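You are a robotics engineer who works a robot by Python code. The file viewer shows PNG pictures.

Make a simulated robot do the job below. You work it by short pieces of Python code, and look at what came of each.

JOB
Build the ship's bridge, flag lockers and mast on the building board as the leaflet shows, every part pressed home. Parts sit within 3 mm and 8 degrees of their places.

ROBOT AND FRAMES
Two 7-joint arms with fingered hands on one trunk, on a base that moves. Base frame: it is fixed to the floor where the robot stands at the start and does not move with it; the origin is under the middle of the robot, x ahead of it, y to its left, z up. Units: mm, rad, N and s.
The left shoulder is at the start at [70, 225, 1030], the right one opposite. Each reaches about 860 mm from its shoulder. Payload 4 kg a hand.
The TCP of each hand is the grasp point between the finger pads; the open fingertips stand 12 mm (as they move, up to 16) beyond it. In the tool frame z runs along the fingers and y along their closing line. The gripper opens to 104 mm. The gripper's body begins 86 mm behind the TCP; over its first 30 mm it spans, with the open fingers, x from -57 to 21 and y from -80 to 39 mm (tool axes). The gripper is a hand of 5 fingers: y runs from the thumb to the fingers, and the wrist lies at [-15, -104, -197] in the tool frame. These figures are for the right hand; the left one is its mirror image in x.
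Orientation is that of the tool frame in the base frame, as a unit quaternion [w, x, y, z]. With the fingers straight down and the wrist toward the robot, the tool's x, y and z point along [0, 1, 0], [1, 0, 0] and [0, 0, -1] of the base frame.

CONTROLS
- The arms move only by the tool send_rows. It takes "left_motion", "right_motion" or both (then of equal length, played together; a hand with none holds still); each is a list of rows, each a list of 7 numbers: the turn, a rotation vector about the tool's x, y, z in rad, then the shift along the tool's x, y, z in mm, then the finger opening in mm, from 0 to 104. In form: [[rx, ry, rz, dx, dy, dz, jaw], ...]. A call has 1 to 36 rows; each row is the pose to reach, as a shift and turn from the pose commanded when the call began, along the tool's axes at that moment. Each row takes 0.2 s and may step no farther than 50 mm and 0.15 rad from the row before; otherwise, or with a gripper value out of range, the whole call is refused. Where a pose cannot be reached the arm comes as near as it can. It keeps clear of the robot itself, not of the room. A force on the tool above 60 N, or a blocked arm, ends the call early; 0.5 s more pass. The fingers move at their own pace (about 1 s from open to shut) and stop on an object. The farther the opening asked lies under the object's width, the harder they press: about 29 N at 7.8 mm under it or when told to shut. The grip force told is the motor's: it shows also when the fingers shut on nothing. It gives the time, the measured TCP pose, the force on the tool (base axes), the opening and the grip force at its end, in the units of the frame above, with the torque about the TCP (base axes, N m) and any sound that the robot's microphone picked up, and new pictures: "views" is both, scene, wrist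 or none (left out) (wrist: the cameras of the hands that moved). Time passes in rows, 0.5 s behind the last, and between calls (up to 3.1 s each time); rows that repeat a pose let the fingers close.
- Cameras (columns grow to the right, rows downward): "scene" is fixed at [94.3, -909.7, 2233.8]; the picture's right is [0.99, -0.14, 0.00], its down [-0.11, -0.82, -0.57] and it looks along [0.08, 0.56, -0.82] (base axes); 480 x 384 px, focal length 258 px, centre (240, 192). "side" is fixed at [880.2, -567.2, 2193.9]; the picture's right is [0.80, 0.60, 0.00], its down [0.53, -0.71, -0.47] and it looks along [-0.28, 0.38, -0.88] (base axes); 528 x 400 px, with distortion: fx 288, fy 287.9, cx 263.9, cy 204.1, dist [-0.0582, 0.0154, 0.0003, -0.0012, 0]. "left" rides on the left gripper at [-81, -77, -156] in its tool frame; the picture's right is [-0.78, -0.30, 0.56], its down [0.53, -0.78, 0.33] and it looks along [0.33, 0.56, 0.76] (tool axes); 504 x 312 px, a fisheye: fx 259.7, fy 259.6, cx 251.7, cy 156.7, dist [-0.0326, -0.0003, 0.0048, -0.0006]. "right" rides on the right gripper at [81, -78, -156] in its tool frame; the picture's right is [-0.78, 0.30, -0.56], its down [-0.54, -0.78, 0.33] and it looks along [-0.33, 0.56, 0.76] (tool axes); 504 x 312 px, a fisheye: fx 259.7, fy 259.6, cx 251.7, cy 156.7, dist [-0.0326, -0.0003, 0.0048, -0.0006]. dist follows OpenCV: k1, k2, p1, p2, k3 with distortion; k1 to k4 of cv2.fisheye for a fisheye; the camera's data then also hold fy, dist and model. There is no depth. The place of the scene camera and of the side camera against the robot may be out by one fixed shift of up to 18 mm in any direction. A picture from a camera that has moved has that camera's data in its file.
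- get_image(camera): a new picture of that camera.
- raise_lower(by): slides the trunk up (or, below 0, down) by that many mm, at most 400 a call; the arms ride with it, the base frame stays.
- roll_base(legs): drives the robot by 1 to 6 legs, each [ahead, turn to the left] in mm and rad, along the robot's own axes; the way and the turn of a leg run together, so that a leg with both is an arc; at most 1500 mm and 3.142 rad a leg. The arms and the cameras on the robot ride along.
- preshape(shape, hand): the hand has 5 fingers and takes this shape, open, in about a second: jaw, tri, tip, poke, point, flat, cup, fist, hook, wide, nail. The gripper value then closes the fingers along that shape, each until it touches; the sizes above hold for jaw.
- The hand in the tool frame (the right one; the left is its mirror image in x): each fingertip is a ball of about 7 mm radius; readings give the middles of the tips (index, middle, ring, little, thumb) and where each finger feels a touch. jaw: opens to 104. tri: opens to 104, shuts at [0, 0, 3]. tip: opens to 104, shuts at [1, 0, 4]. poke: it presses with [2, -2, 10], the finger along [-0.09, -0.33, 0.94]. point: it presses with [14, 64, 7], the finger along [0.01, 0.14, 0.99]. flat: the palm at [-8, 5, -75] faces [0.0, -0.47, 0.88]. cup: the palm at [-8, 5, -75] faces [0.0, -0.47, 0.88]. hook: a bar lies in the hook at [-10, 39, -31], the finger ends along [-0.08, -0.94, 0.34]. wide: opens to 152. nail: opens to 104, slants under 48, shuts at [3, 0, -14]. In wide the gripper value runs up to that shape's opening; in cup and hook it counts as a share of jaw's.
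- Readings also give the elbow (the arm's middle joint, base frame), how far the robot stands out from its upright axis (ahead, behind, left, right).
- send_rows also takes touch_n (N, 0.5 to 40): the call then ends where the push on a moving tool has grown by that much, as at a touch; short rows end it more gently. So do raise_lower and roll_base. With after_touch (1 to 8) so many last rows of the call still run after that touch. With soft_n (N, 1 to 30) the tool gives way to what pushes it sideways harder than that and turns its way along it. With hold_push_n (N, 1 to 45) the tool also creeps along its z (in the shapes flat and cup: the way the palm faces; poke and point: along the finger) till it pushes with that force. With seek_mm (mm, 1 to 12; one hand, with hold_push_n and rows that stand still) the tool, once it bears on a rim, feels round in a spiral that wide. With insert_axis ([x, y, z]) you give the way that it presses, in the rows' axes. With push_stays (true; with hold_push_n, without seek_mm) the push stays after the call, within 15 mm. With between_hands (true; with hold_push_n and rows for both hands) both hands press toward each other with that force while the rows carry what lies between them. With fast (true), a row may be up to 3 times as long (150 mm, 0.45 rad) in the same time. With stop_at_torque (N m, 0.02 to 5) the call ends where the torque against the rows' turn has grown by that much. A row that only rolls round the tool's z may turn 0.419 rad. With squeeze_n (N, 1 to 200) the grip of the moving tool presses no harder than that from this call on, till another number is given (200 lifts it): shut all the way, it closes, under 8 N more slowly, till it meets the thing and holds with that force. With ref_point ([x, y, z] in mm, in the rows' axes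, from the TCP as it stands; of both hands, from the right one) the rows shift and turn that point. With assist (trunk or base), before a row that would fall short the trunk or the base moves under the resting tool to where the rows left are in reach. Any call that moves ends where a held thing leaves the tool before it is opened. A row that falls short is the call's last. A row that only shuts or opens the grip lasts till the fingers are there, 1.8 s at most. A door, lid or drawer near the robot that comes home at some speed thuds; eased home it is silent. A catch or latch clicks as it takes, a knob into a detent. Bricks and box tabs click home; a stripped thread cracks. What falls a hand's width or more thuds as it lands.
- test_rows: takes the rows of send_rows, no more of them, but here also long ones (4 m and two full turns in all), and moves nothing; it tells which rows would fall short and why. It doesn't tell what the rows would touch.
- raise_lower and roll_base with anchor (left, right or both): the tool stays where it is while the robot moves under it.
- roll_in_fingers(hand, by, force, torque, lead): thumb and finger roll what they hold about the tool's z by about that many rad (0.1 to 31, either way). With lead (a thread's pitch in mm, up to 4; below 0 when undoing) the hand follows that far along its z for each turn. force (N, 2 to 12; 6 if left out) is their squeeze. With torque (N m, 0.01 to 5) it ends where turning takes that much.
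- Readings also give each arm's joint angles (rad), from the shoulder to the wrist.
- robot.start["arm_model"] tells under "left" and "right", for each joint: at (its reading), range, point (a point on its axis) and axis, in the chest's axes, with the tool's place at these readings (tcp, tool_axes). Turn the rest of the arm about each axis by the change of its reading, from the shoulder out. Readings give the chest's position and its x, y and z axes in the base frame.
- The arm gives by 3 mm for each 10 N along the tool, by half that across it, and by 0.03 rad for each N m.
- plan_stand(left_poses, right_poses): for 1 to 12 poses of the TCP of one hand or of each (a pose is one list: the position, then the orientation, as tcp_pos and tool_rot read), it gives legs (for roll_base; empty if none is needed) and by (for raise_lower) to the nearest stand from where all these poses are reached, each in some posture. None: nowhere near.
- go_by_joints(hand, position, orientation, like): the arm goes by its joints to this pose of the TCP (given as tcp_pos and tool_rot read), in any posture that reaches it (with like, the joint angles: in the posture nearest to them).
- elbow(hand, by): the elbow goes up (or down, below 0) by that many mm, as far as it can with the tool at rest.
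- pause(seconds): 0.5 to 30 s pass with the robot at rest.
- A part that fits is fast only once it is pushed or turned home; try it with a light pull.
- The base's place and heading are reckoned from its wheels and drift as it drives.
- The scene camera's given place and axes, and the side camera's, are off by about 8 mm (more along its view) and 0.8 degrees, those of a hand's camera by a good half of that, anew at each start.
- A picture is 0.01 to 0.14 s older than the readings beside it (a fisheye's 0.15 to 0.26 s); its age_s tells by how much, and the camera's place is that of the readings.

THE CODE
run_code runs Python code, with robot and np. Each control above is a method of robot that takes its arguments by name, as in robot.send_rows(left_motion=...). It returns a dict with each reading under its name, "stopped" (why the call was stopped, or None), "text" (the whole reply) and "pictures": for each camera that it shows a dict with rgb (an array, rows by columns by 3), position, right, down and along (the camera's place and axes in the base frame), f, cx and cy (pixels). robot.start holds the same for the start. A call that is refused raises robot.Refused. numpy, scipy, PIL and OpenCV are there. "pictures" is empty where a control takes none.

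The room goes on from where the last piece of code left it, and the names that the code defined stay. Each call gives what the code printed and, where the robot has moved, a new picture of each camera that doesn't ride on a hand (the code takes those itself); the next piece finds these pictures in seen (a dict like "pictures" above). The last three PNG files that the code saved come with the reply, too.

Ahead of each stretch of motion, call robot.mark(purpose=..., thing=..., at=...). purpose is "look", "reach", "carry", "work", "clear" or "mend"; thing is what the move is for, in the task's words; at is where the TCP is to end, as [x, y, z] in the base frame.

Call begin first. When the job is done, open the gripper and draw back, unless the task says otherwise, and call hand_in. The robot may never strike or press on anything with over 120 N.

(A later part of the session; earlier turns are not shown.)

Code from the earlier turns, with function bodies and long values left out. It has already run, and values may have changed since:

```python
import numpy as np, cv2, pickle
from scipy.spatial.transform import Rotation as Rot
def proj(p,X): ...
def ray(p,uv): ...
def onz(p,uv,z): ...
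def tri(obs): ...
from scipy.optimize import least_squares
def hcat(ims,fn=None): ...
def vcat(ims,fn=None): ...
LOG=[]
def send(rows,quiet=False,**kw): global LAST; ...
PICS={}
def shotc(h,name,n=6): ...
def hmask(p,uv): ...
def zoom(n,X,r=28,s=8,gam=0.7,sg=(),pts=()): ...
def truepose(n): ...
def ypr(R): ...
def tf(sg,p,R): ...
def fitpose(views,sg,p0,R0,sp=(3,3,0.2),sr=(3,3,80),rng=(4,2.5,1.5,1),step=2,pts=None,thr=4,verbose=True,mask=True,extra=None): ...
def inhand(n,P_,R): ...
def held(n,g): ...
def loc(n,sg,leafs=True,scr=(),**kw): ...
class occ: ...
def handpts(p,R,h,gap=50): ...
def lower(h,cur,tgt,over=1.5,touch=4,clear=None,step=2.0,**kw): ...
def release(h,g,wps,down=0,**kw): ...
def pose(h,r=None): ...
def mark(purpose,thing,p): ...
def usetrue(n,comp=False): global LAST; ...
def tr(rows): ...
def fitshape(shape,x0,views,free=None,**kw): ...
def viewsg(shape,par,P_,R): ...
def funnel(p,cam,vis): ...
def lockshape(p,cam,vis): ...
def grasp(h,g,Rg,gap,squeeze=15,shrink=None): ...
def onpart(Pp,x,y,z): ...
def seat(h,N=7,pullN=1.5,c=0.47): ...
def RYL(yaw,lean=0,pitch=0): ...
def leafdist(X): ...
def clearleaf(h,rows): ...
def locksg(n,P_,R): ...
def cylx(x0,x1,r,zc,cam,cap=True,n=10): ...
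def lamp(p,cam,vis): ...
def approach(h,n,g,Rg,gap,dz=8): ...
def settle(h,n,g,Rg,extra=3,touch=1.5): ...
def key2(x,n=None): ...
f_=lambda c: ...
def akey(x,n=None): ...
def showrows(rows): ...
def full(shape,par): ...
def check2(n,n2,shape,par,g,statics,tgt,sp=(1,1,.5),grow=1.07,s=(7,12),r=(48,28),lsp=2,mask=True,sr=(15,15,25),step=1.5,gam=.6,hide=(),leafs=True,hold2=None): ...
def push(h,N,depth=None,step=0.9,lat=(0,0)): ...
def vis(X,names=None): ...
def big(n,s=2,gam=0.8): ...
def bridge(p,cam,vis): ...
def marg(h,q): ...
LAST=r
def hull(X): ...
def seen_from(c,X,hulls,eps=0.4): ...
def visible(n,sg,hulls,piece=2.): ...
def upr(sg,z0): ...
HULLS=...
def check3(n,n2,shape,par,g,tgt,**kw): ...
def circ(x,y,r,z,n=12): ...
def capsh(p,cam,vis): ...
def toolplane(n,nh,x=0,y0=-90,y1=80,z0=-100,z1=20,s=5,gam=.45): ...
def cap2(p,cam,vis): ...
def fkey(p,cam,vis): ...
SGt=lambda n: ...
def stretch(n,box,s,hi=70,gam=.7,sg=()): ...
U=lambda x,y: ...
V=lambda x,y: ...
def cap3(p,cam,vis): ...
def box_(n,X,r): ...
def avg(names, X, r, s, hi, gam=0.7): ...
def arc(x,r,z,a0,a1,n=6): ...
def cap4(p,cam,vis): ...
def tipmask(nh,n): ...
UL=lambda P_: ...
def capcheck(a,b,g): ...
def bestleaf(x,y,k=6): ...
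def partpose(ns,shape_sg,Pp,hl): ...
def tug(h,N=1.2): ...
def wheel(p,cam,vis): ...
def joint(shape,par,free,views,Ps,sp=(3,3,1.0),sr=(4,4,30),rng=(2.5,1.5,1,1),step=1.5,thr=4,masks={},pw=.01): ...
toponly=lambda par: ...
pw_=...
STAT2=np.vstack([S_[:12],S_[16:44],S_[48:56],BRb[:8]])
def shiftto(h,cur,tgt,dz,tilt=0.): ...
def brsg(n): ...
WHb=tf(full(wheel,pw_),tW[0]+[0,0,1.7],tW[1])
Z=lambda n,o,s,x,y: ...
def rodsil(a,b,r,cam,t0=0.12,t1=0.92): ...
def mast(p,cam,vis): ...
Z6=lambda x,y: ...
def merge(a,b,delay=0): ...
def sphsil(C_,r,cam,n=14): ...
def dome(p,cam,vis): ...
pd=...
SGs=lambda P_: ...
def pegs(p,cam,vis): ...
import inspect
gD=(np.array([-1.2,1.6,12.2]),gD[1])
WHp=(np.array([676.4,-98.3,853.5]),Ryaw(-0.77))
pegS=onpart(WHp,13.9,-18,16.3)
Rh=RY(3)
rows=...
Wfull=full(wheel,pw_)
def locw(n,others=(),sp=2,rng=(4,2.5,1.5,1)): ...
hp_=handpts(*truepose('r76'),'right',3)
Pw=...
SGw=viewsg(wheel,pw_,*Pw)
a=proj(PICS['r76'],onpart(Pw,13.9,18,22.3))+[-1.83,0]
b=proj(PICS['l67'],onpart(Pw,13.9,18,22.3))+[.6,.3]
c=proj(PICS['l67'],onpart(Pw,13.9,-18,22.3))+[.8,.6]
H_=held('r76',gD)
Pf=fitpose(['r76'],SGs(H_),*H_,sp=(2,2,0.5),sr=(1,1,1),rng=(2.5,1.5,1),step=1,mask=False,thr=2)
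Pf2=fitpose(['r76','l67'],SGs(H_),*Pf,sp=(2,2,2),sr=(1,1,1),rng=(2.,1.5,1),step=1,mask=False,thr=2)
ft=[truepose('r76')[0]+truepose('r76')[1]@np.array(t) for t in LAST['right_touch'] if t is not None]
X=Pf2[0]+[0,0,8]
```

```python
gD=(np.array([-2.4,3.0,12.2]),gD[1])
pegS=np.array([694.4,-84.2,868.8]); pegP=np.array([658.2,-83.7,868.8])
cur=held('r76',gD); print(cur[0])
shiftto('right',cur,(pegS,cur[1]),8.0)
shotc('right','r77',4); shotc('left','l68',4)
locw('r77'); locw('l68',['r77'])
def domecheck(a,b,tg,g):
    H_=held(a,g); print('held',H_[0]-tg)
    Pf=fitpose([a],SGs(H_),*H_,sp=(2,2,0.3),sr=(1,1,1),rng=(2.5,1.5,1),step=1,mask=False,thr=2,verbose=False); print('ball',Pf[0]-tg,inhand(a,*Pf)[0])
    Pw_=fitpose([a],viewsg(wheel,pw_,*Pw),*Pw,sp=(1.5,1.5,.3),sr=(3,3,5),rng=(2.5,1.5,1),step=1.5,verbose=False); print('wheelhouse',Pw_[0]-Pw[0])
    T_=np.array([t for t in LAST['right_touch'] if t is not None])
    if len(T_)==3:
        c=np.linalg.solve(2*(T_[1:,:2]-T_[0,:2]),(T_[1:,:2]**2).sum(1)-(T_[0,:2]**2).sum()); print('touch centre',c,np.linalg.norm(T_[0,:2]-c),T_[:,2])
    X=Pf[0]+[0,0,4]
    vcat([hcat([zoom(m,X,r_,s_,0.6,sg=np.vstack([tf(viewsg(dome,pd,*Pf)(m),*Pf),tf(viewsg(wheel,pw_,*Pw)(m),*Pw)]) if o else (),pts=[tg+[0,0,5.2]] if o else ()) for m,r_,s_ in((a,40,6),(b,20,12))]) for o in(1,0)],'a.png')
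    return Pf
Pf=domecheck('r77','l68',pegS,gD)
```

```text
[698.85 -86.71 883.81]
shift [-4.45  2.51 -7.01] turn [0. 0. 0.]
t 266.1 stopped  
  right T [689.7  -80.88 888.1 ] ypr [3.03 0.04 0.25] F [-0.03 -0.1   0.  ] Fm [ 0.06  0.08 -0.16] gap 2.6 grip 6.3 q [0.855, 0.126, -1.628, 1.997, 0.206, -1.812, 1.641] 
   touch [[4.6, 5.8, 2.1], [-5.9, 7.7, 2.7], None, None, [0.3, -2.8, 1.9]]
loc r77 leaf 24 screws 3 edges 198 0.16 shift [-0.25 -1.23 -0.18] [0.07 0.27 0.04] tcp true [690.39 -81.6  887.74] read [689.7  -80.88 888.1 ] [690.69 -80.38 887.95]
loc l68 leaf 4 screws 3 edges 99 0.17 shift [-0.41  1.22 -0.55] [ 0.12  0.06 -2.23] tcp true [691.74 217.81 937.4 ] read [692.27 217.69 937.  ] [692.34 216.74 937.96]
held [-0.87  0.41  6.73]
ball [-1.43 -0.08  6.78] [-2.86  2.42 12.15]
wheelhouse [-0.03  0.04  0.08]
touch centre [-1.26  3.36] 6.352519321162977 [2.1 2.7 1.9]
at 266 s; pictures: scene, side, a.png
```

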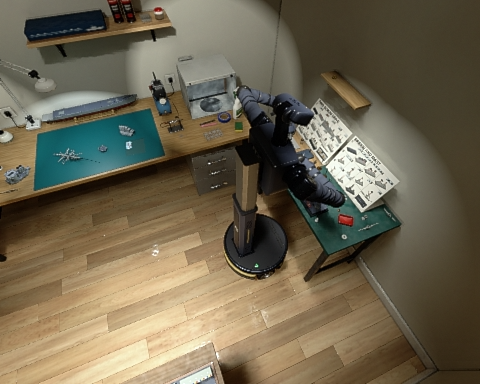

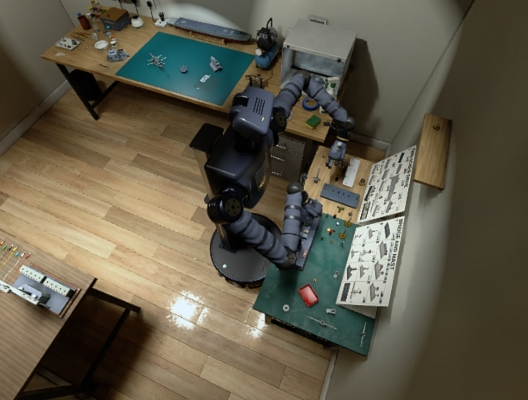

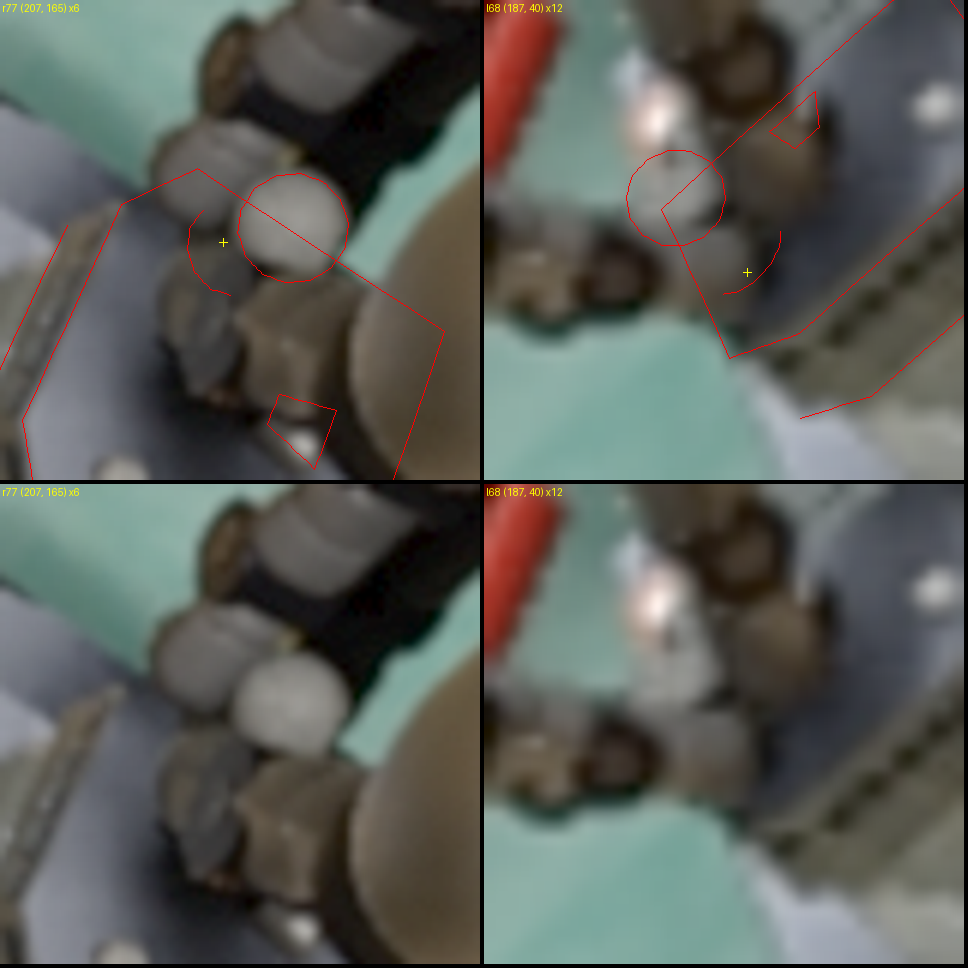

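```python
gD=(np.array([-2.2,2.95,12.2]),gD[1])
cur=held('r77',gD)
mark('work','white dome',pegS-pose('right')[1]@gD[0])
r=lower('right',cur,(pegS,cur[1]),over=3.5,touch=4,clear=0.6,step=1.3)
shotc('right','r78',4); shotc('left','l69',4)
locw('r78'); locw('l69',['r78'])
Pf=domecheck('r78','l69',pegS,gD)
```

```text
shift [ 0.93 -0.61 -6.73] turn [0. 0. 0.]
t 268.7 stopped stopped in row 10 (right hand): the force on the tool changed by as much as was asked; the 
  right T [691.04 -82.8  881.8 ] ypr [ 2.87 -0.03  0.16] F [ 1.67 -1.49  1.4 ] Fm  gap 1.4 grip 10.5 q [0.846, 0.131, -1.635, 1.986, 0.194, -1.799, 1.641] 
   touch [[3.8, 6.5, 2.4], [-6.3, 7.7, 3.5], None, None, [-1.8, -2.5, 2.2]]
loc r78 leaf 25 screws 3 edges 206 0.16 shift [-0.2  -0.2  -0.85] [0.82 0.35 1.11] tcp true [691.4  -83.05 881.5 ] read [691.04 -82.8  881.8 ] [691.57 -83.07 882.45]
loc l69 leaf 4 screws 2 edges 95 0.14 shift [-0.48  1.2  -0.31] [ 0.7  -0.14 -2.3 ] tcp true [691.89 217.73 937.56] read [692.41 217.45 936.9 ] [692.53 216.58 937.92]
held [ 0.09 -0.86  0.5 ]
ball [ 0.8  -2.1   0.55] [-3.48  3.59 12.14]
wheelhouse [-0.02  0.02 -0.09]
touch centre [-1.66  3.65] 6.156308968755978 [2.4 3.5 2.2]
at 269 s; pictures: scene, side, a.png
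```

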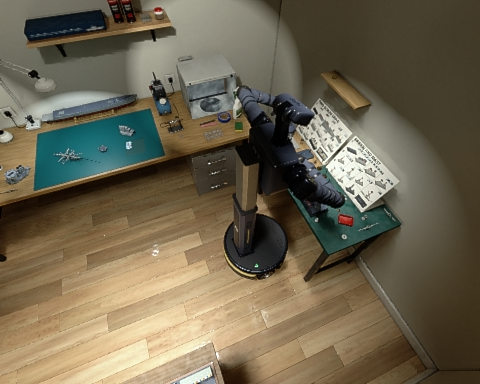

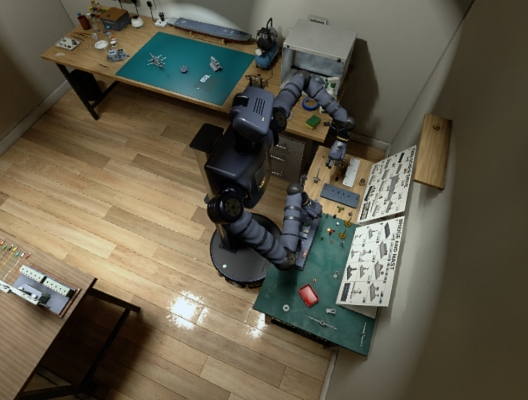

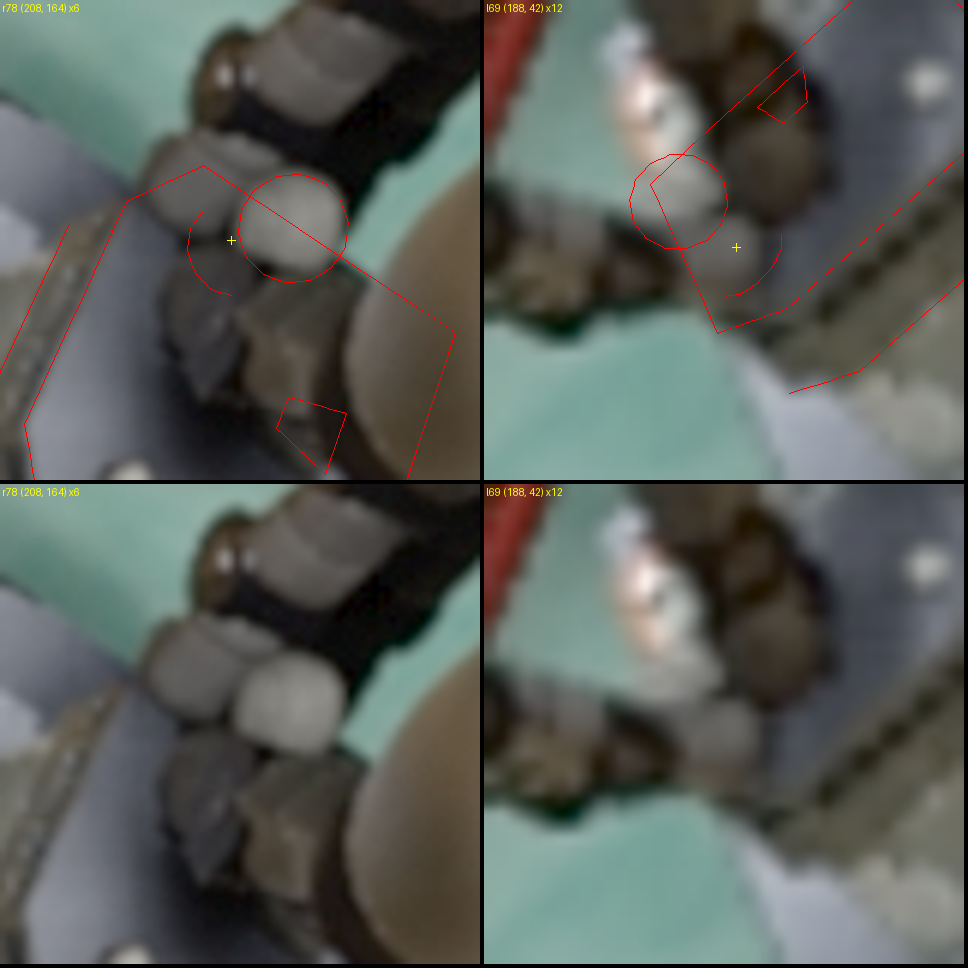

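```python
print(LAST['text'][:1500])
Pf2=fitpose(['r78','l69'],SGs(Pf),*Pf,sp=(2,2,2),sr=(1,1,1),rng=(2.,1.5,1),step=.7,mask=False,thr=2); print(Pf2[0]-pegS,inhand('r78',*Pf2)[0])
```

```text
time: 268.7
left_tcp_pos: [610.5, 391.2, 936.9]
left_tool_rot: [0.0, 0.995, 0.102, -0.002]
left_contact_force: [0.0, 0.0, 0.6]
left_moment: [-0.01, -0.02, 0.03]
left_finger_gap: 30.0
left_grip_force: 0.2
left_shape: tri
left_fingertips: [[-9.6, 22.0, 4.3], [9.1, 22.0, 4.1], [24.5, -7.3, -55.9], [35.7, -8.0, -62.4], [0.6, -23.6, 3.2]]
left_joint angles: [0.719, 1.531, -1.117, 1.84, 2.131, -1.114, -1.588]
left_elbow: [318.4, 498.1, 1250.1]
right_tcp_pos: [687.9, 101.1, 881.8]
right_tool_rot: [-0.001, 0.587, 0.809, 0.001]
right_contact_force: [2.0, -1.0, 1.4]
right_moment: [-0.03, -0.03, 0.01]
right_finger_gap: 1.4
right_grip_force: 10.5
right_shape: tri
right_fingertips: [[7.9, 5.5, 3.9], [-9.2, 11.7, 4.3], [-24.9, -4.8, -65.7], [-37.2, -4.8, -71.0], [-1.3, -7.1, 3.0]]
right_touch: [[3.8, 6.5, 2.4], [-6.3, 7.7, 3.5], -, -, [-1.8, -2.5, 2.2]]
right_joint angles: [0.846, 0.131, -1.635, 1.986, 0.194, -1.799, 1.641]
right_elbow: [729.9, -221.2, 1053.3]
right joints allow a turn about the tool's z of: [0.349, -1.571]
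trunk travel left (down, up): [-763.0, 177.0]
robot x, y, heading: [362.7, -62.7, 0.262]
stands out: [417.0, 270.0, 615.0, 311.0]
chest position: [362.9, -62.8, 1267.3]
chest axes: [[0.9674, 0.2532, -0.0004], [-0.2532, 0.9674, 0.0], [0.0004, 0.0001, 1.0]]
stopped in row 10 (right hand): the force on the tool changed by as much as was asked; the commanded pose now lies on the row's line, as far along as the tool got
pose [695.19 -86.29 869.42] ypr [-86.71   0.35   0.19] d [-0.01  0.02  0.07  0.   -0.   -0.  ] sd [0.26 0.26 0.46 1.   1.   1.  ] [(48, 0.24), (19, 0.33)]
[ 0.79 -2.09  0.62] [-3.46  3.59 12.07]
at 269 s; pictures: none, as the robot has not moved
```

```python
r=push('right',5,depth=4.5,step=0.9)
print([l for l in r['text'].split('\n') if 'sound' in l or 'heard' in l or 'fingertips' in l])
```

```text
t 270.2 stopped stopped in row 5 (right hand): the force on the tool changed by as much as was asked; the  HEARD pop
  right T [691.02 -82.48 881.6 ] ypr [3.03 0.04 0.25] F [-0.58 -0.98  1.3 ] Fm  gap 2.6 grip 10.0 q [0.845, 0.133, -1.634, 1.984, 0.194, -1.796, 1.639] 
   touch [[4.0, 6.0, 0.6], [-5.5, 9.3, 3.9], None, None, [-1.0, -2.2, 2.3]]
moved [-0.02  0.32 -0.2 ]
['left_fingertips: [[-9.6, 22.0, 4.3], [9.1, 22.0, 4.1], [24.5, -7.3, -55.9], [35.7, -8.0, -62.4], [0.6, -23.6, 3.2]]', 'right_fingertips: [[8.1, 5.9, 3.3], [-9.2, 11.7, 4.3], [-24.9, -4.8, -65.7], [-37.2, -4.8, -71.0], [-0.6, -6.7, 3.1]]', 'heard: pop']
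at 270 s; pictures: scene, side
```

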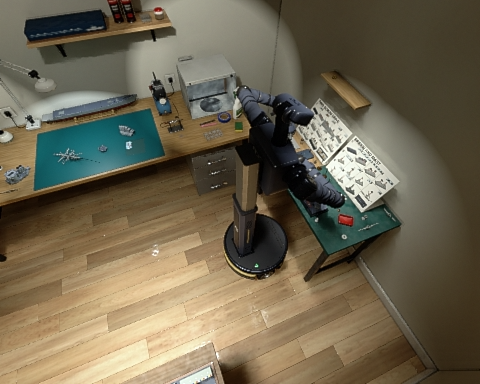

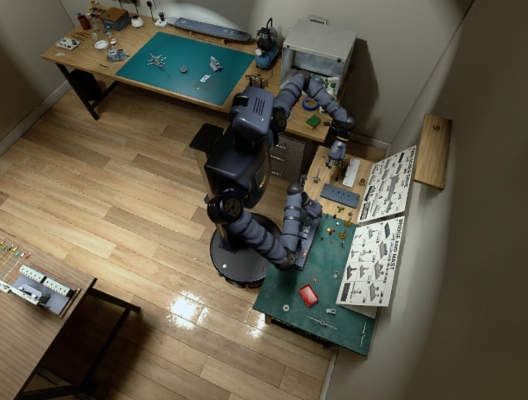

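```python
shotc('right','r79',6); shotc('left','l70',6)
locw('r79'); locw('l70',['r79'])
Pf=domecheck('r79','l70',pegS,gD)
hp_=handpts(*truepose('r79'),'right',3)
with occ('l70',*hp_[:2]): Pw2=fitpose(['r79','l70'],viewsg(wheel,pw_,*WHp),*Pw,sp=(1.5,1.5,1.5),sr=(20,20,25),rng=(2.5,1.5,1),step=1.5)
X=WHp[0]+[0,0,0]
vcat([hcat([zoom(m,X,r_,s_,0.6) for m,r_,s_ in((a_,70,5),(b_,45,7))]) for a_,b_ in(('r78','l69'),('r79','l70'))],'b.png')
```

```text
loc r79 leaf 25 screws 3 edges 207 0.17 shift [-0.46 -0.32 -0.86] [ 1.42 -0.1   1.79] tcp true [691.24 -82.76 881.28] read [691.02 -82.48 881.6 ] [691.55 -82.8  882.25]
loc l70 leaf 4 screws 2 edges 90 0.13 shift [ 0.13  1.59 -0.6 ] [ 0.1   0.83 -2.41] tcp true [691.97 218.01 937.38] read [692.12 217.53 937.  ] [692.18 216.59 938.06]
held [-0.08 -0.55  0.27]
ball [ 0.76 -1.77  0.31] [-3.45  3.72 12.16]
wheelhouse [-0.29  0.32 -0.01]
touch centre [-2.    4.04] 6.317628056002184 [0.6 3.9 2.3]
pose [676.22 -98.41 852.22] ypr [ 0.22  0.23 -0.51] d [-0.3   0.22 -0.09 -5.73  3.12  6.17] sd [0.13 0.15 0.3  5.44 5.51 4.13] [(135, 0.11), (36, 0.17)]
at 270 s; pictures: a.png, b.png
```

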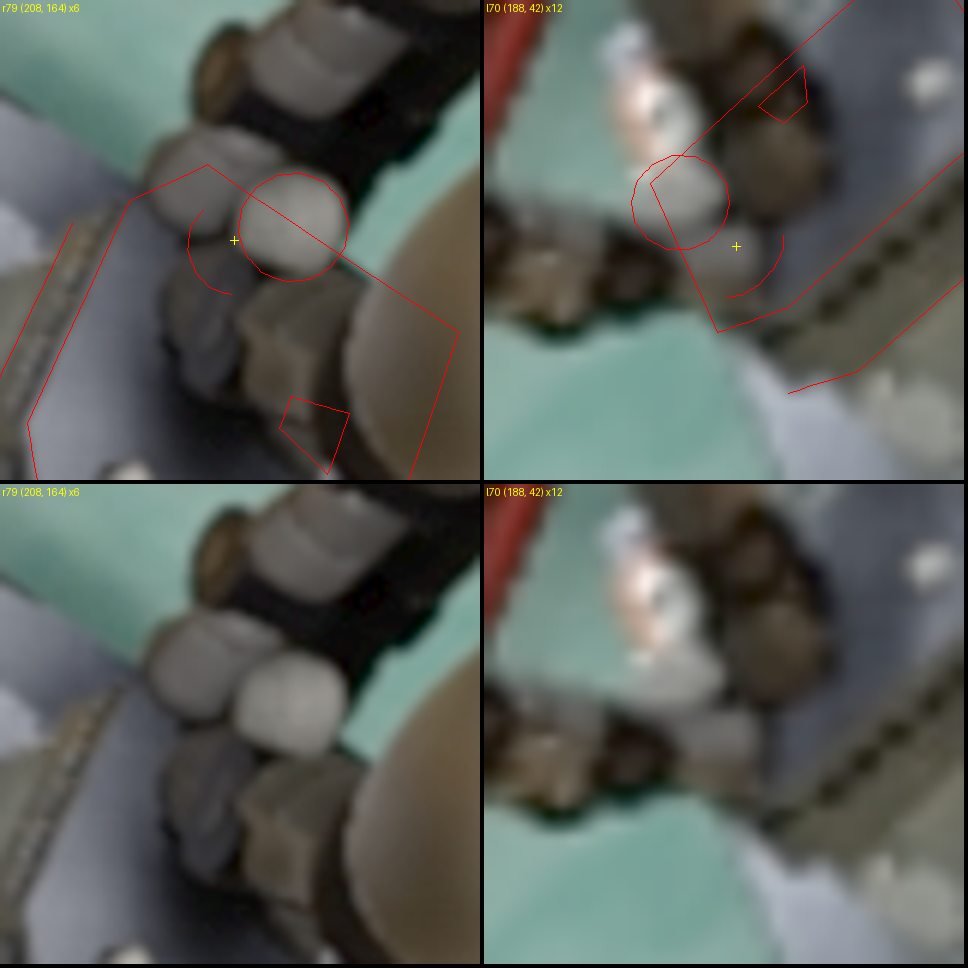

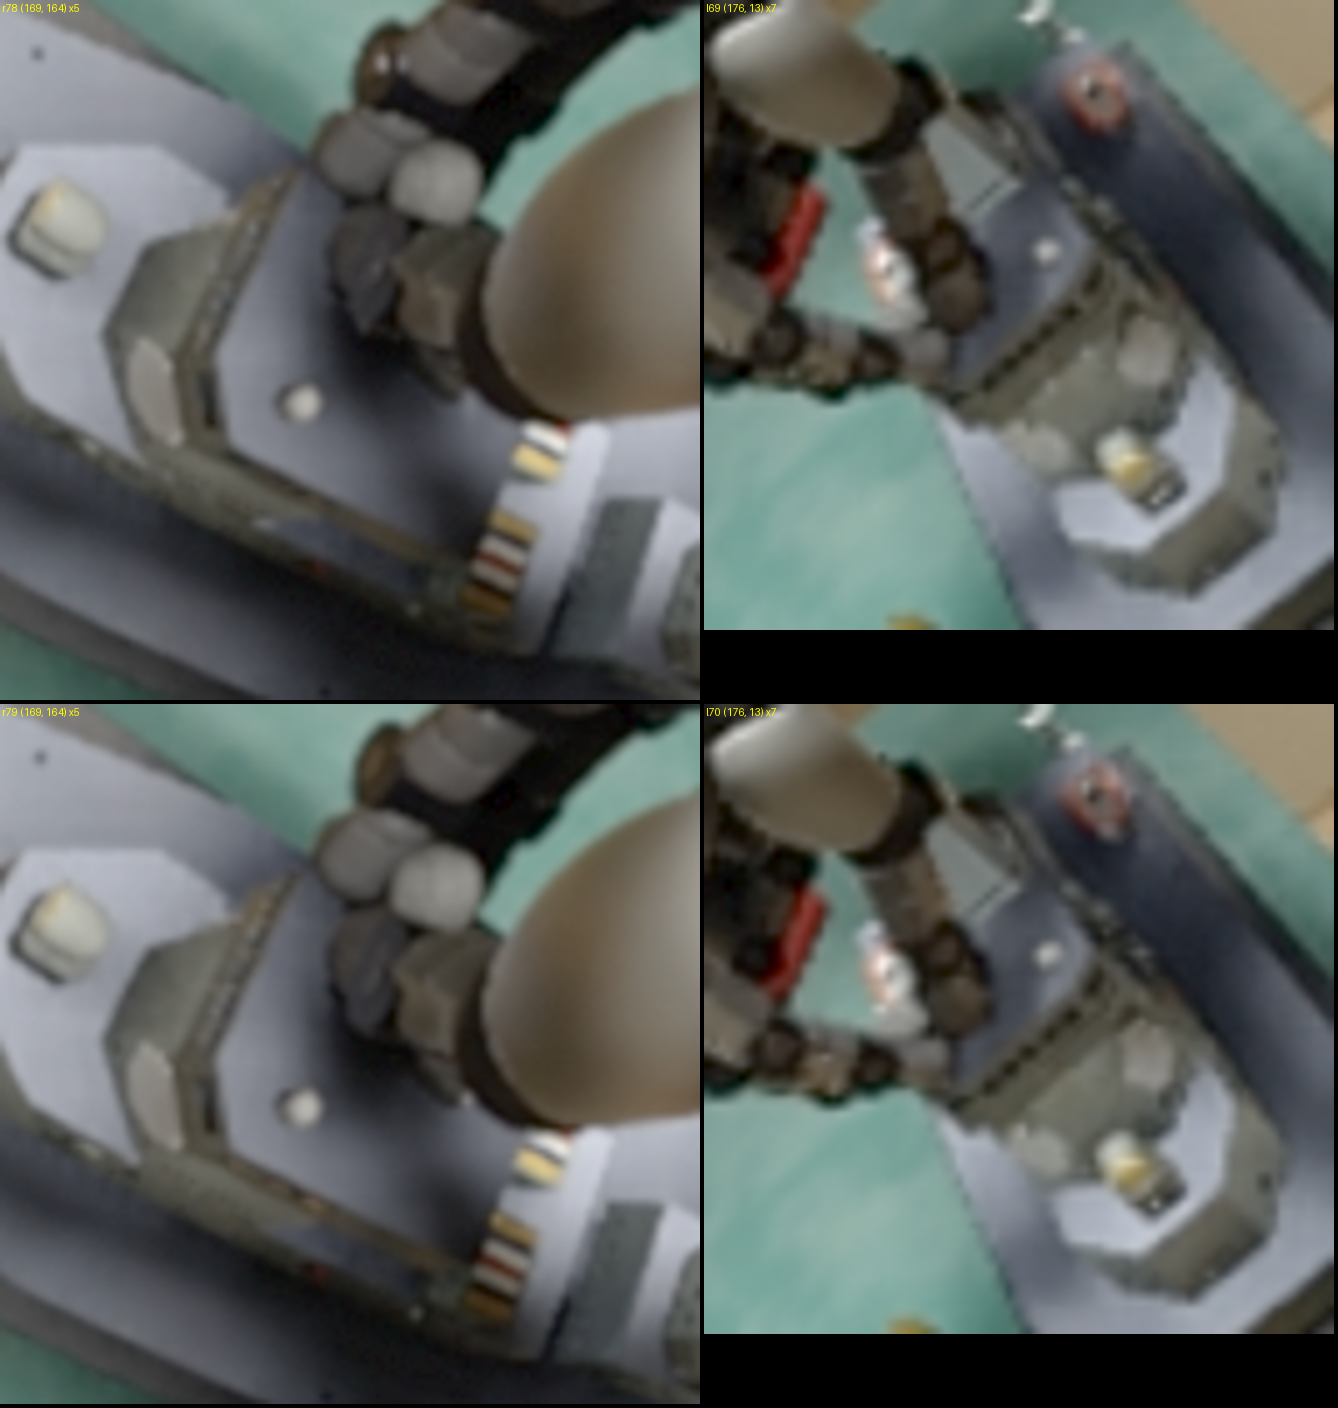

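```python
print(type(LOG),len(LOG),type(LOG[-1]))
for i,r_ in enumerate(LOG):
    t=r_['text'] if isinstance(r_,dict) and 'text' in r_ else str(r_)
    hs=[l for l in t.split('\n') if l.startswith('heard')]
    if hs:
        g_=lambda k:[l.split(': ')[1] for l in t.split('\n') if l.startswith(k)]
        print(i,g_('time'),hs,'L',g_('left_contact_force'),g_('left_moment'),'R',g_('right_contact_force'),g_('right_moment'),[l[:40] for l in t.split('\n') if l.startswith('stopped')])
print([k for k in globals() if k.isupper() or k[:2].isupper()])
```

```text
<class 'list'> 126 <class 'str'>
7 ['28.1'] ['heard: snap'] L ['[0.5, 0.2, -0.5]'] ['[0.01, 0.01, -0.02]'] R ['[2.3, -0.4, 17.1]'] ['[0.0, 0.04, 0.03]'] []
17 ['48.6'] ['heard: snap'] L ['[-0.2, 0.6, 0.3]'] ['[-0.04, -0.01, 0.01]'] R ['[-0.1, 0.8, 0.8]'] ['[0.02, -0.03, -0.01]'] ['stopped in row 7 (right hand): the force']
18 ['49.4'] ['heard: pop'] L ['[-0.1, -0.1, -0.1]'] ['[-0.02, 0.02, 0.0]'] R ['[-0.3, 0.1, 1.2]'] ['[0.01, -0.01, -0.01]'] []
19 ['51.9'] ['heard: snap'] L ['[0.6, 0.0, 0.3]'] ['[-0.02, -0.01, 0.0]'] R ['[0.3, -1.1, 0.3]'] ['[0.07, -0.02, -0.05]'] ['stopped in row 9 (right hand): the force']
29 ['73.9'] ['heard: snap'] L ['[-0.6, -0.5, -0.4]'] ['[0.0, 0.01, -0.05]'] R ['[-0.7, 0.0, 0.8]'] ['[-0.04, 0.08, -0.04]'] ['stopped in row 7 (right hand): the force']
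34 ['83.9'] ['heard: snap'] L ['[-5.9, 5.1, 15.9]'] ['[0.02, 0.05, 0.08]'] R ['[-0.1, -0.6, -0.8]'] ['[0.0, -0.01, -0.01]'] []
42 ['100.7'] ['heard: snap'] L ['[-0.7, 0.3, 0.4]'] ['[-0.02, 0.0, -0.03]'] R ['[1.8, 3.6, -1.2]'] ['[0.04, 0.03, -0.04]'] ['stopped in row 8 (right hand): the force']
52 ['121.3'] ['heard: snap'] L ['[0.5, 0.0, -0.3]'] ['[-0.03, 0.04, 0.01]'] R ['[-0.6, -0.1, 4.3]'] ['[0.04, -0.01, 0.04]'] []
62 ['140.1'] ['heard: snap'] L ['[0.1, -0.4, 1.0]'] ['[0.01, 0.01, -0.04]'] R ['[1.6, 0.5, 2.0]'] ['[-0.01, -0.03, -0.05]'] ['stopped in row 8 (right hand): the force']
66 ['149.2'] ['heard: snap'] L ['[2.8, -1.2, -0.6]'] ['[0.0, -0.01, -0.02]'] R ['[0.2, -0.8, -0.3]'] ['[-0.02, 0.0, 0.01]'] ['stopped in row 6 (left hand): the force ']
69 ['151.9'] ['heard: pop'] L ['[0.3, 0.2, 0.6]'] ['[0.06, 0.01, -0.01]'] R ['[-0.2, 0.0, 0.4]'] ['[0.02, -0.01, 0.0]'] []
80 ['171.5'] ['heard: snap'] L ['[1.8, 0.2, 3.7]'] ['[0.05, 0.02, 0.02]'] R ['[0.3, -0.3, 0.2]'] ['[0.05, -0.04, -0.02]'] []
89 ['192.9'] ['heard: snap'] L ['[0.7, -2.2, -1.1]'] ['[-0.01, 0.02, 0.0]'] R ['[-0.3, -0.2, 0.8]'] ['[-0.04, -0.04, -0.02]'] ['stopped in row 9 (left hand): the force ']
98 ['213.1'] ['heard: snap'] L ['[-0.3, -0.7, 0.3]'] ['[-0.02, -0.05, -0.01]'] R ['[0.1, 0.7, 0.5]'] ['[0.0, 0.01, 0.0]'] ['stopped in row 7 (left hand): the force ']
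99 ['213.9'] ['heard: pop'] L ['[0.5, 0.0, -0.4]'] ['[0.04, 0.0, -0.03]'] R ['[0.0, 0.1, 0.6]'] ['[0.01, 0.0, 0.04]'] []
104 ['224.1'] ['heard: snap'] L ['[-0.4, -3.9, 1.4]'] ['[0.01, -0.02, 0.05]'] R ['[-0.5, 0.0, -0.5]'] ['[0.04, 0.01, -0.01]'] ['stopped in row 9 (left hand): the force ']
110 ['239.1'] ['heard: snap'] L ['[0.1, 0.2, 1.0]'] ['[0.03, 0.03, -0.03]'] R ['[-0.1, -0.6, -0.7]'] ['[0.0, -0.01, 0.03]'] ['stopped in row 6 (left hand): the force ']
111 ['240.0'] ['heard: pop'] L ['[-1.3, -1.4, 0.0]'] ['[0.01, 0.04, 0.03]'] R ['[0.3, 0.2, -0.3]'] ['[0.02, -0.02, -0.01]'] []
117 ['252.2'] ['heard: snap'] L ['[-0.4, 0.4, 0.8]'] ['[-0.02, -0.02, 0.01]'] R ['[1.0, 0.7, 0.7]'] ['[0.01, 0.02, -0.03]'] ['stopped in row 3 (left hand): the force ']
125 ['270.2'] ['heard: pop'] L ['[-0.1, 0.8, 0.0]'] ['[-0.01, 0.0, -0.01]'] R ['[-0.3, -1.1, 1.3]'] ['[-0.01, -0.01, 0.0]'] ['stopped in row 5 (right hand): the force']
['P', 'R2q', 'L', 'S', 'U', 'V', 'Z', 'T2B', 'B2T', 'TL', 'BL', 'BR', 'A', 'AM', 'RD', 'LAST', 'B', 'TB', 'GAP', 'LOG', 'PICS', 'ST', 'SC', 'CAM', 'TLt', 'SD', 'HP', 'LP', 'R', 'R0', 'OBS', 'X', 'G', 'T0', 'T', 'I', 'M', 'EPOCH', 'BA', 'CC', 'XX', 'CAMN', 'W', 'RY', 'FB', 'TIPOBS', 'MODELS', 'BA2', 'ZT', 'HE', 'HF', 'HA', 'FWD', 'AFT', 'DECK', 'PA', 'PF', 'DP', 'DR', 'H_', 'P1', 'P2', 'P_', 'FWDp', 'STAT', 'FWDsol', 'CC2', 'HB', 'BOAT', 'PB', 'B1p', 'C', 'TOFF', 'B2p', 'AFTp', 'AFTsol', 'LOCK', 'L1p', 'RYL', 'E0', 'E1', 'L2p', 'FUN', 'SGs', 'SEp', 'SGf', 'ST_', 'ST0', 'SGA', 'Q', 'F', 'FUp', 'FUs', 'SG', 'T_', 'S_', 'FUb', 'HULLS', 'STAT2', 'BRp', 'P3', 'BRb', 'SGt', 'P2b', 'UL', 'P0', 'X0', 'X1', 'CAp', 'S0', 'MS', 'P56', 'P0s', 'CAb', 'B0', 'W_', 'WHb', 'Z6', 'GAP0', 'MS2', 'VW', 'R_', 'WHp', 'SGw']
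at 270 s; pictures: none, as the robot has not moved
```

```python
import cv2
from scipy.ndimage import map_coordinates,gaussian_filter
print(len(HULLS),type(HULLS[0]),np.shape(HULLS[0]))
def cast(p,uv,Hs):
    """first hit of pixel rays on convex hulls (planes n.x+d<=0)"""
    D=np.array([ray(p,q) for q in uv]); 
    if D.ndim==3: D=D[:,1]
    D=D/np.linalg.norm(D,axis=1)[:,None]; o=p['position']; T=np.full(len(D),np.inf); I_=np.full(len(D),-1)
    for k,H in enumerate(Hs):
        a=D@H[:,:3].T; b=-(H[:,:3]@o+H[:,3]); t=b/np.where(abs(a)<1e-9,1e-9,a)
        t0=np.where(a<0,t,-np.inf).max(1); t1=np.where(a>0,t,np.inf).min(1); ok=(t0<t1)&(t0>0)&(t0<T)
        T[ok]=t0[ok]; I_[ok]=k
    return o+D*np.where(np.isfinite(T),T,0)[:,None],I_
print(ray(PICS['r78'],(250,150)))
p=PICS['r78']; uv=np.array([(x,y) for y in range(140,312) for x in range(90,380)],float)
X_,I_=cast(p,uv,HULLS)
for k in range(len(HULLS)):
    m=I_==k
    if m.any(): print(k,m.sum(),X_[m].min(0),X_[m].max(0))
```

```text
8 <class 'numpy.ndarray'> (20, 4)
[ 0.59 -0.28 -0.76]
0 3056 [ 647.3  -186.79  793.45] [704.87 -37.9  817.49]
1 992 [ 652.69 -313.28  793.43] [ 695.84 -209.99  815.44]
2 885 [ 656.35 -263.18  815.51] [ 692.31 -220.97  853.39]
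3 220 [ 680.25 -165.96  819.15] [ 702.95 -153.43  831.48]
4 313 [ 648.04 -165.58  817.5 ] [ 670.97 -150.51  831.49]
5 850 [ 649.1  -111.78  817.5 ] [697.12 -66.94 851.76]
6 664 [ 660.   -264.43  853.52] [ 688.67 -227.    870.  ]
7 4610 [ 647.84 -126.48  853.47] [704.61 -69.69 876.4 ]
at 270 s; pictures: none, as the robot has not moved
```

```python
def gimg(n,s=0.7): return gaussian_filter(np.log(PICS[n]['rgb'].astype(float).mean(2)+8),s)
def samp(G_,uv): return map_coordinates(G_,[uv[:,1],uv[:,0]],order=1,mode='nearest')
def relmove(a,b,Xs,free=(0,1,5),c=None,prior=None,hp=3):
    """rigid motion (dx,dy,dz,rx,ry,rz in mm, mrad) of the points Xs from picture a to picture b"""
    Ga=gimg(a)-gimg(a,hp); Gb=gimg(b)-gimg(b,hp); c=Xs.mean(0) if c is None else c
    va=samp(Ga,proj(PICS[a],Xs))
    def res(x):
        d=np.zeros(6); d[list(free)]=x
        Y=c+(Xs-c)@Rot.from_rotvec(d[3:]/1000).as_matrix().T+d[:3]
        return samp(Gb,proj(PICS[b],Y))-va
    s=least_squares(res,np.zeros(len(free)),loss='soft_l1',f_scale=0.02,diff_step=None,x_scale=1.0,jac='3-point')
    r0=res(np.zeros(len(free))); J=s.jac; cov=np.linalg.pinv(J.T@J)*np.mean(s.fun**2)*6
    return s.x,np.sqrt(np.diag(cov)),np.std(r0),np.std(res(s.x))
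def partpts(a,extra=()):
    p=PICS[a]; uv=np.array([(x,y) for y in range(3,309) for x in range(60,440)],float)
    Hs=list(HULLS)+[hull(np.vstack([np.array(DECKb).reshape(-1,3)]))] if 'DECKb' in globals() else list(HULLS)
    X_,I_=cast(p,uv,Hs); hm=np.array(hmask(p,uv)); return uv,X_,I_,hm
uv,X_,I_,hm=partpts('r78'); print(hm.mean(),hm.dtype)
img=PICS['r78']['rgb'].copy(); 
cols=np.array([[255,0,0],[0,255,0],[0,0,255],[255,255,0],[255,0,255],[0,255,255],[255,128,0],[128,0,255]])
for k in range(8):
    m=(I_==k); img[uv[m,1].astype(int),uv[m,0].astype(int)]=(img[uv[m,1].astype(int),uv[m,0].astype(int)]*0.7+cols[k]*0.3)
m=hm.astype(bool); img[uv[m,1].astype(int),uv[m,0].astype(int)]//=2
from PIL import Image
Image.fromarray(img).resize((1512,936),Image.BICUBIC).save('a.png')
```

```text
29.22894 float32
at 270 s; pictures: a.png
```

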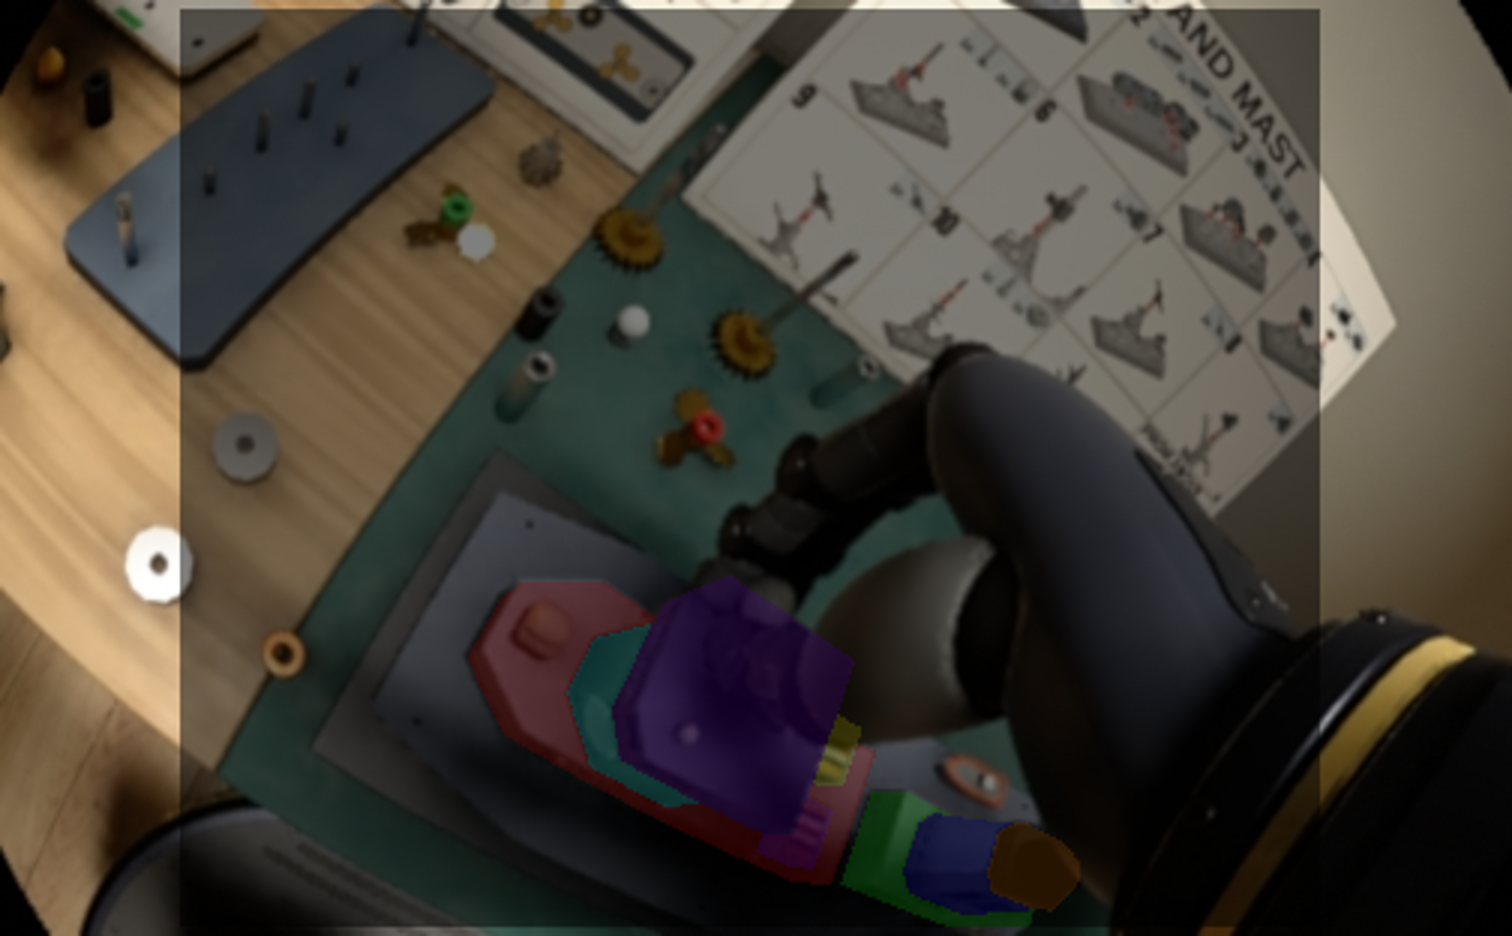

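```python
def flow(a,b,X,r=5,hp=3):
    Ga=gimg(a)-gimg(a,hp); Gb=gimg(b)-gimg(b,hp); ua=proj(PICS[a],X); ub=proj(PICS[b],X)
    g=np.array([(x,y) for y in range(-r,r+1) for x in range(-r,r+1) if x*x+y*y<=r*r+1],float)
    sm=lambda G_,uv:map_coordinates(G_,[uv[:,1],uv[:,0]],order=3,mode='nearest')
    va=sm(Ga,ua+g); s=least_squares(lambda x:sm(Gb,ub+g+x[:2])*(1+x[2])+x[3]-va,np.zeros(4),diff_step=None,jac='3-point')
    cov=np.linalg.pinv(s.jac.T@s.jac)*np.mean(s.fun**2)*6
    return s.x[:2],np.sqrt(np.diag(cov))[:2]
def px2X(n,q,z=None):
    if z is not None: return onz(PICS[n],q,z)
    X_,I_=cast(PICS[n],np.array([q],float),HULLS); return X_[0]
F_={'screw1':((529/3,524/3),793.4),'screw2':((417/3,720/3),793.4),'deck corner':((500/3,492/3),793.4),'ring':((284/3,654/3),765),'boat':((975/3,780/3),800),'prop':((705/3,428/3),775),
 'fwd corner':((475/3,657/3),817.5),'fwd corner2':((517/3,585/3),817.5),'searchlight':((540/3,630/3),838),'lockerS':((835/3,760/3),831),'lockerP':((808/3,825/3),831),'aft':((885/3,797/3),815),'cap':((1010/3,840/3),868),
 'bridge corner':((570/3,692/3),820),'bridge panel':((597/3,722/3),835),'bridge corner2':((597/3,640/3),820),'wh corner':((628/3,708/3),868),'wh corner2':((637/3,752/3),868),'peg':((688/3,734/3),874),'wh aft':((790/3,812/3),868)}
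for k,(q,z) in F_.items():
    X=px2X('r78',np.array(q)-.33,z)
    print('%-15s'%k,*['%s %s |'%tuple(np.round(t,2) for t in flow(a_,b_,X)) for a_,b_ in(('r77','r78'),('r78','r79'))])
```

```text
screw1          [0.04 0.09] [0.04 0.04] | [0.01 0.03] [0.03 0.03] |
screw2          [0.07 0.07] [0.05 0.04] | [-0.07  0.06] [0.04 0.04] |
deck corner     [0.03 0.08] [0.09 0.1 ] | [-0.01 -0.09] [0.07 0.07] |
ring            [-0.01  0.13] [0.04 0.05] | [-0.05  0.08] [0.04 0.04] |
boat            [0.3  0.17] [0.1  0.14] | [-0.15  0.12] [0.05 0.08] |
prop            [ 0.48 -0.2 ] [0.16 0.2 ] | [-0.5   0.31] [0.15 0.2 ] |
fwd corner      [-0.01 -0.04] [0.06 0.13] | [-0.05  0.  ] [0.04 0.07] |
fwd corner2     [-0.05  0.01] [0.17 0.21] | [-0.05  0.2 ] [0.09 0.11] |
searchlight     [-0.04  0.3 ] [0.25 0.21] | [-0.07  0.43] [0.19 0.16] |
lockerS         [-0.9  -0.84] [0.31 0.14] | [0.73 0.51] [0.23 0.09] |
lockerP         [-0.18 -0.32] [0.2  0.13] | [0.19 0.06] [0.11 0.07] |
aft             [ 0.26 -0.13] [0.12 0.08] | [ 0.06 -0.09] [0.13 0.11] |
cap             [-0.01 -0.22] [0.09 0.13] | [-0.07  0.04] [0.15 0.19] |
bridge corner   [ 0.09 -0.08] [0.07 0.17] | [-0.29  0.52] [0.04 0.1 ] |
bridge panel    [0.11 0.95] [0.1 0.3] | [-0.39  0.04] [0.04 0.13] |
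bridge corner2  [-0.39  0.28] [0.11 0.11] | [-0.23  0.23] [0.09 0.09] |
wh corner       [0.32 0.32] [0.13 0.29] | [-0.42 -0.14] [0.09 0.16] |
wh corner2      [-0.05  0.18] [0.05 0.07] | [-0.46  0.2 ] [0.07 0.11] |
peg             [ 0.29 -0.1 ] [0.14 0.17] | [-0.4   0.15] [0.04 0.05] |
wh aft          [-0.58  0.14] [0.14 0.15] | [ 0.12 -0.03] [0.1 0.1] |
at 270 s; pictures: none, as the robot has not moved
```

```python
p0,R0=usetrue('r79'); print(p0,pose('right')[0])
ball=np.array([694.6,-84.6,891.8]); th=np.array([-0.5,-19.6,12.3])
hv=ball+[0,0,4]-R0@th; print(hv)
mark('mend','white dome',hv)
rows=release('right',22,[(p0+[0.5,-1,24],R0,22),(hv+[-8,0,4],R0,22),(hv,R0,22)],down=-1,hold=2,blend=6,vmax=16)
showrows(rows); print(tr(rows))
```

```text
true r79 [691.24 -82.76 881.28] [ 3.06 -0.1   0.21]
[691.24 -82.76 881.28] [691.24 -82.76 881.28]
[714.13 -83.1  908.14]
   691    -83    882      3     -0      0     22
   691    -83    890      3     -0      0     22
   693    -84    906      3     -0      0     22
   708    -83    911      3     -0      0     22
   714    -83    908      3     -0      0     22
   714    -83    908      3     -0      0     22
   714    -83    908      3     -0      0     22
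7 rows; every row is in reach
True
at 270 s; pictures: scene, side
```

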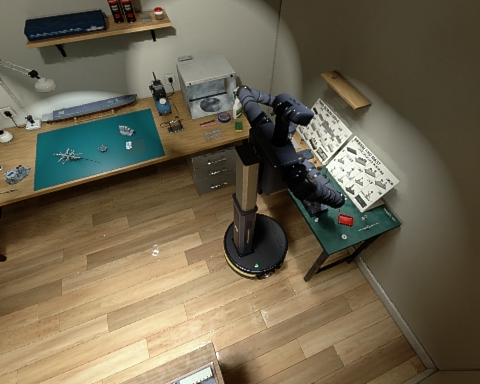

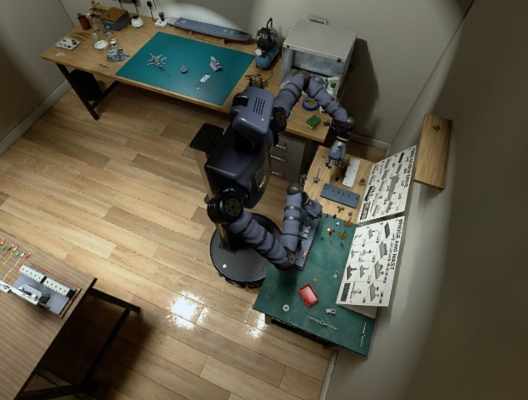

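```python
rows=release('right',22,[(p0+[0.5,-1,27],R0,22),(hv+[-8,0,4],R0,22),(hv,R0,22)],down=-1,hold=2,blend=5,vmax=12)
r=send(rows); shotc('right','r80',4); shotc('left','l71',4)
locw('r80'); locw('l71',['r80'])
print(LAST['right_fingertips'])
D0=(pegS.copy(),np.eye(3))
Pd=fitpose(['r80','l71'],SGs(D0),*D0,sp=(2,2,2),sr=(1,1,1),rng=(2.5,1.5,1),step=.8,mask=False,thr=3)
tp,tR=truepose('r80'); tt=tp+tR@np.array(LAST['right_fingertips'][4]); print('thumb',tt)
X=pegS+[0,0,16]
vcat([hcat([zoom(m,X,r_,s_,0.6,sg=tf(viewsg(dome,pd,*Pd)(m),*Pd) if o else (),pts=[tt] if o else ()) for m,r_,s_ in(('r80',40,6),('l71',20,12))]) for o in(1,0)],'a.png')
```

```text
t 272.1 stopped  
  right T [713.37 -82.23 909.7 ] ypr [3.03 0.04 0.25] F [-0.47  0.54  0.4 ] Fm [0.05 0.32 0.24] gap 22.4 grip 0.1 q [0.885, 0.131, -1.555, 1.99, 0.25, -1.813, 1.58] 
   touch None
loc r80 leaf 23 screws 3 edges 214 0.18 shift [ 0.46 -0.74  0.8 ] [ 1.21  0.89 -0.56] tcp true [712.78 -82.46 909.08] read [713.37 -82.23 909.7 ] [712.51 -81.87 908.45]
loc l71 leaf 4 screws 3 edges 106 0.14 shift [-0.62  0.44 -0.24] [ 1.51 -0.4  -1.35] tcp true [691.6  217.46 937.62] read [692.27 217.69 937.  ] [692.27 216.86 937.96]
[[8.3, 18.4, 4.3], [-8.5, 20.1, 3.4], [-25.2, -7.6, -54.7], [-36.6, -7.5, -61.7], [-0.6, -19.1, 2.5]]
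pose [693.97 -85.6  867.36] ypr [-90.   0.   0.] d [-0.43 -1.4  -1.44  0.01 -0.   -0.  ] sd [0.2  0.25 0.43 1.   1.   1.  ] [(34, 0.36), (17, 0.11)]
thumb [693.74 -84.05 906.56]
at 272 s; pictures: scene, side, a.png
```

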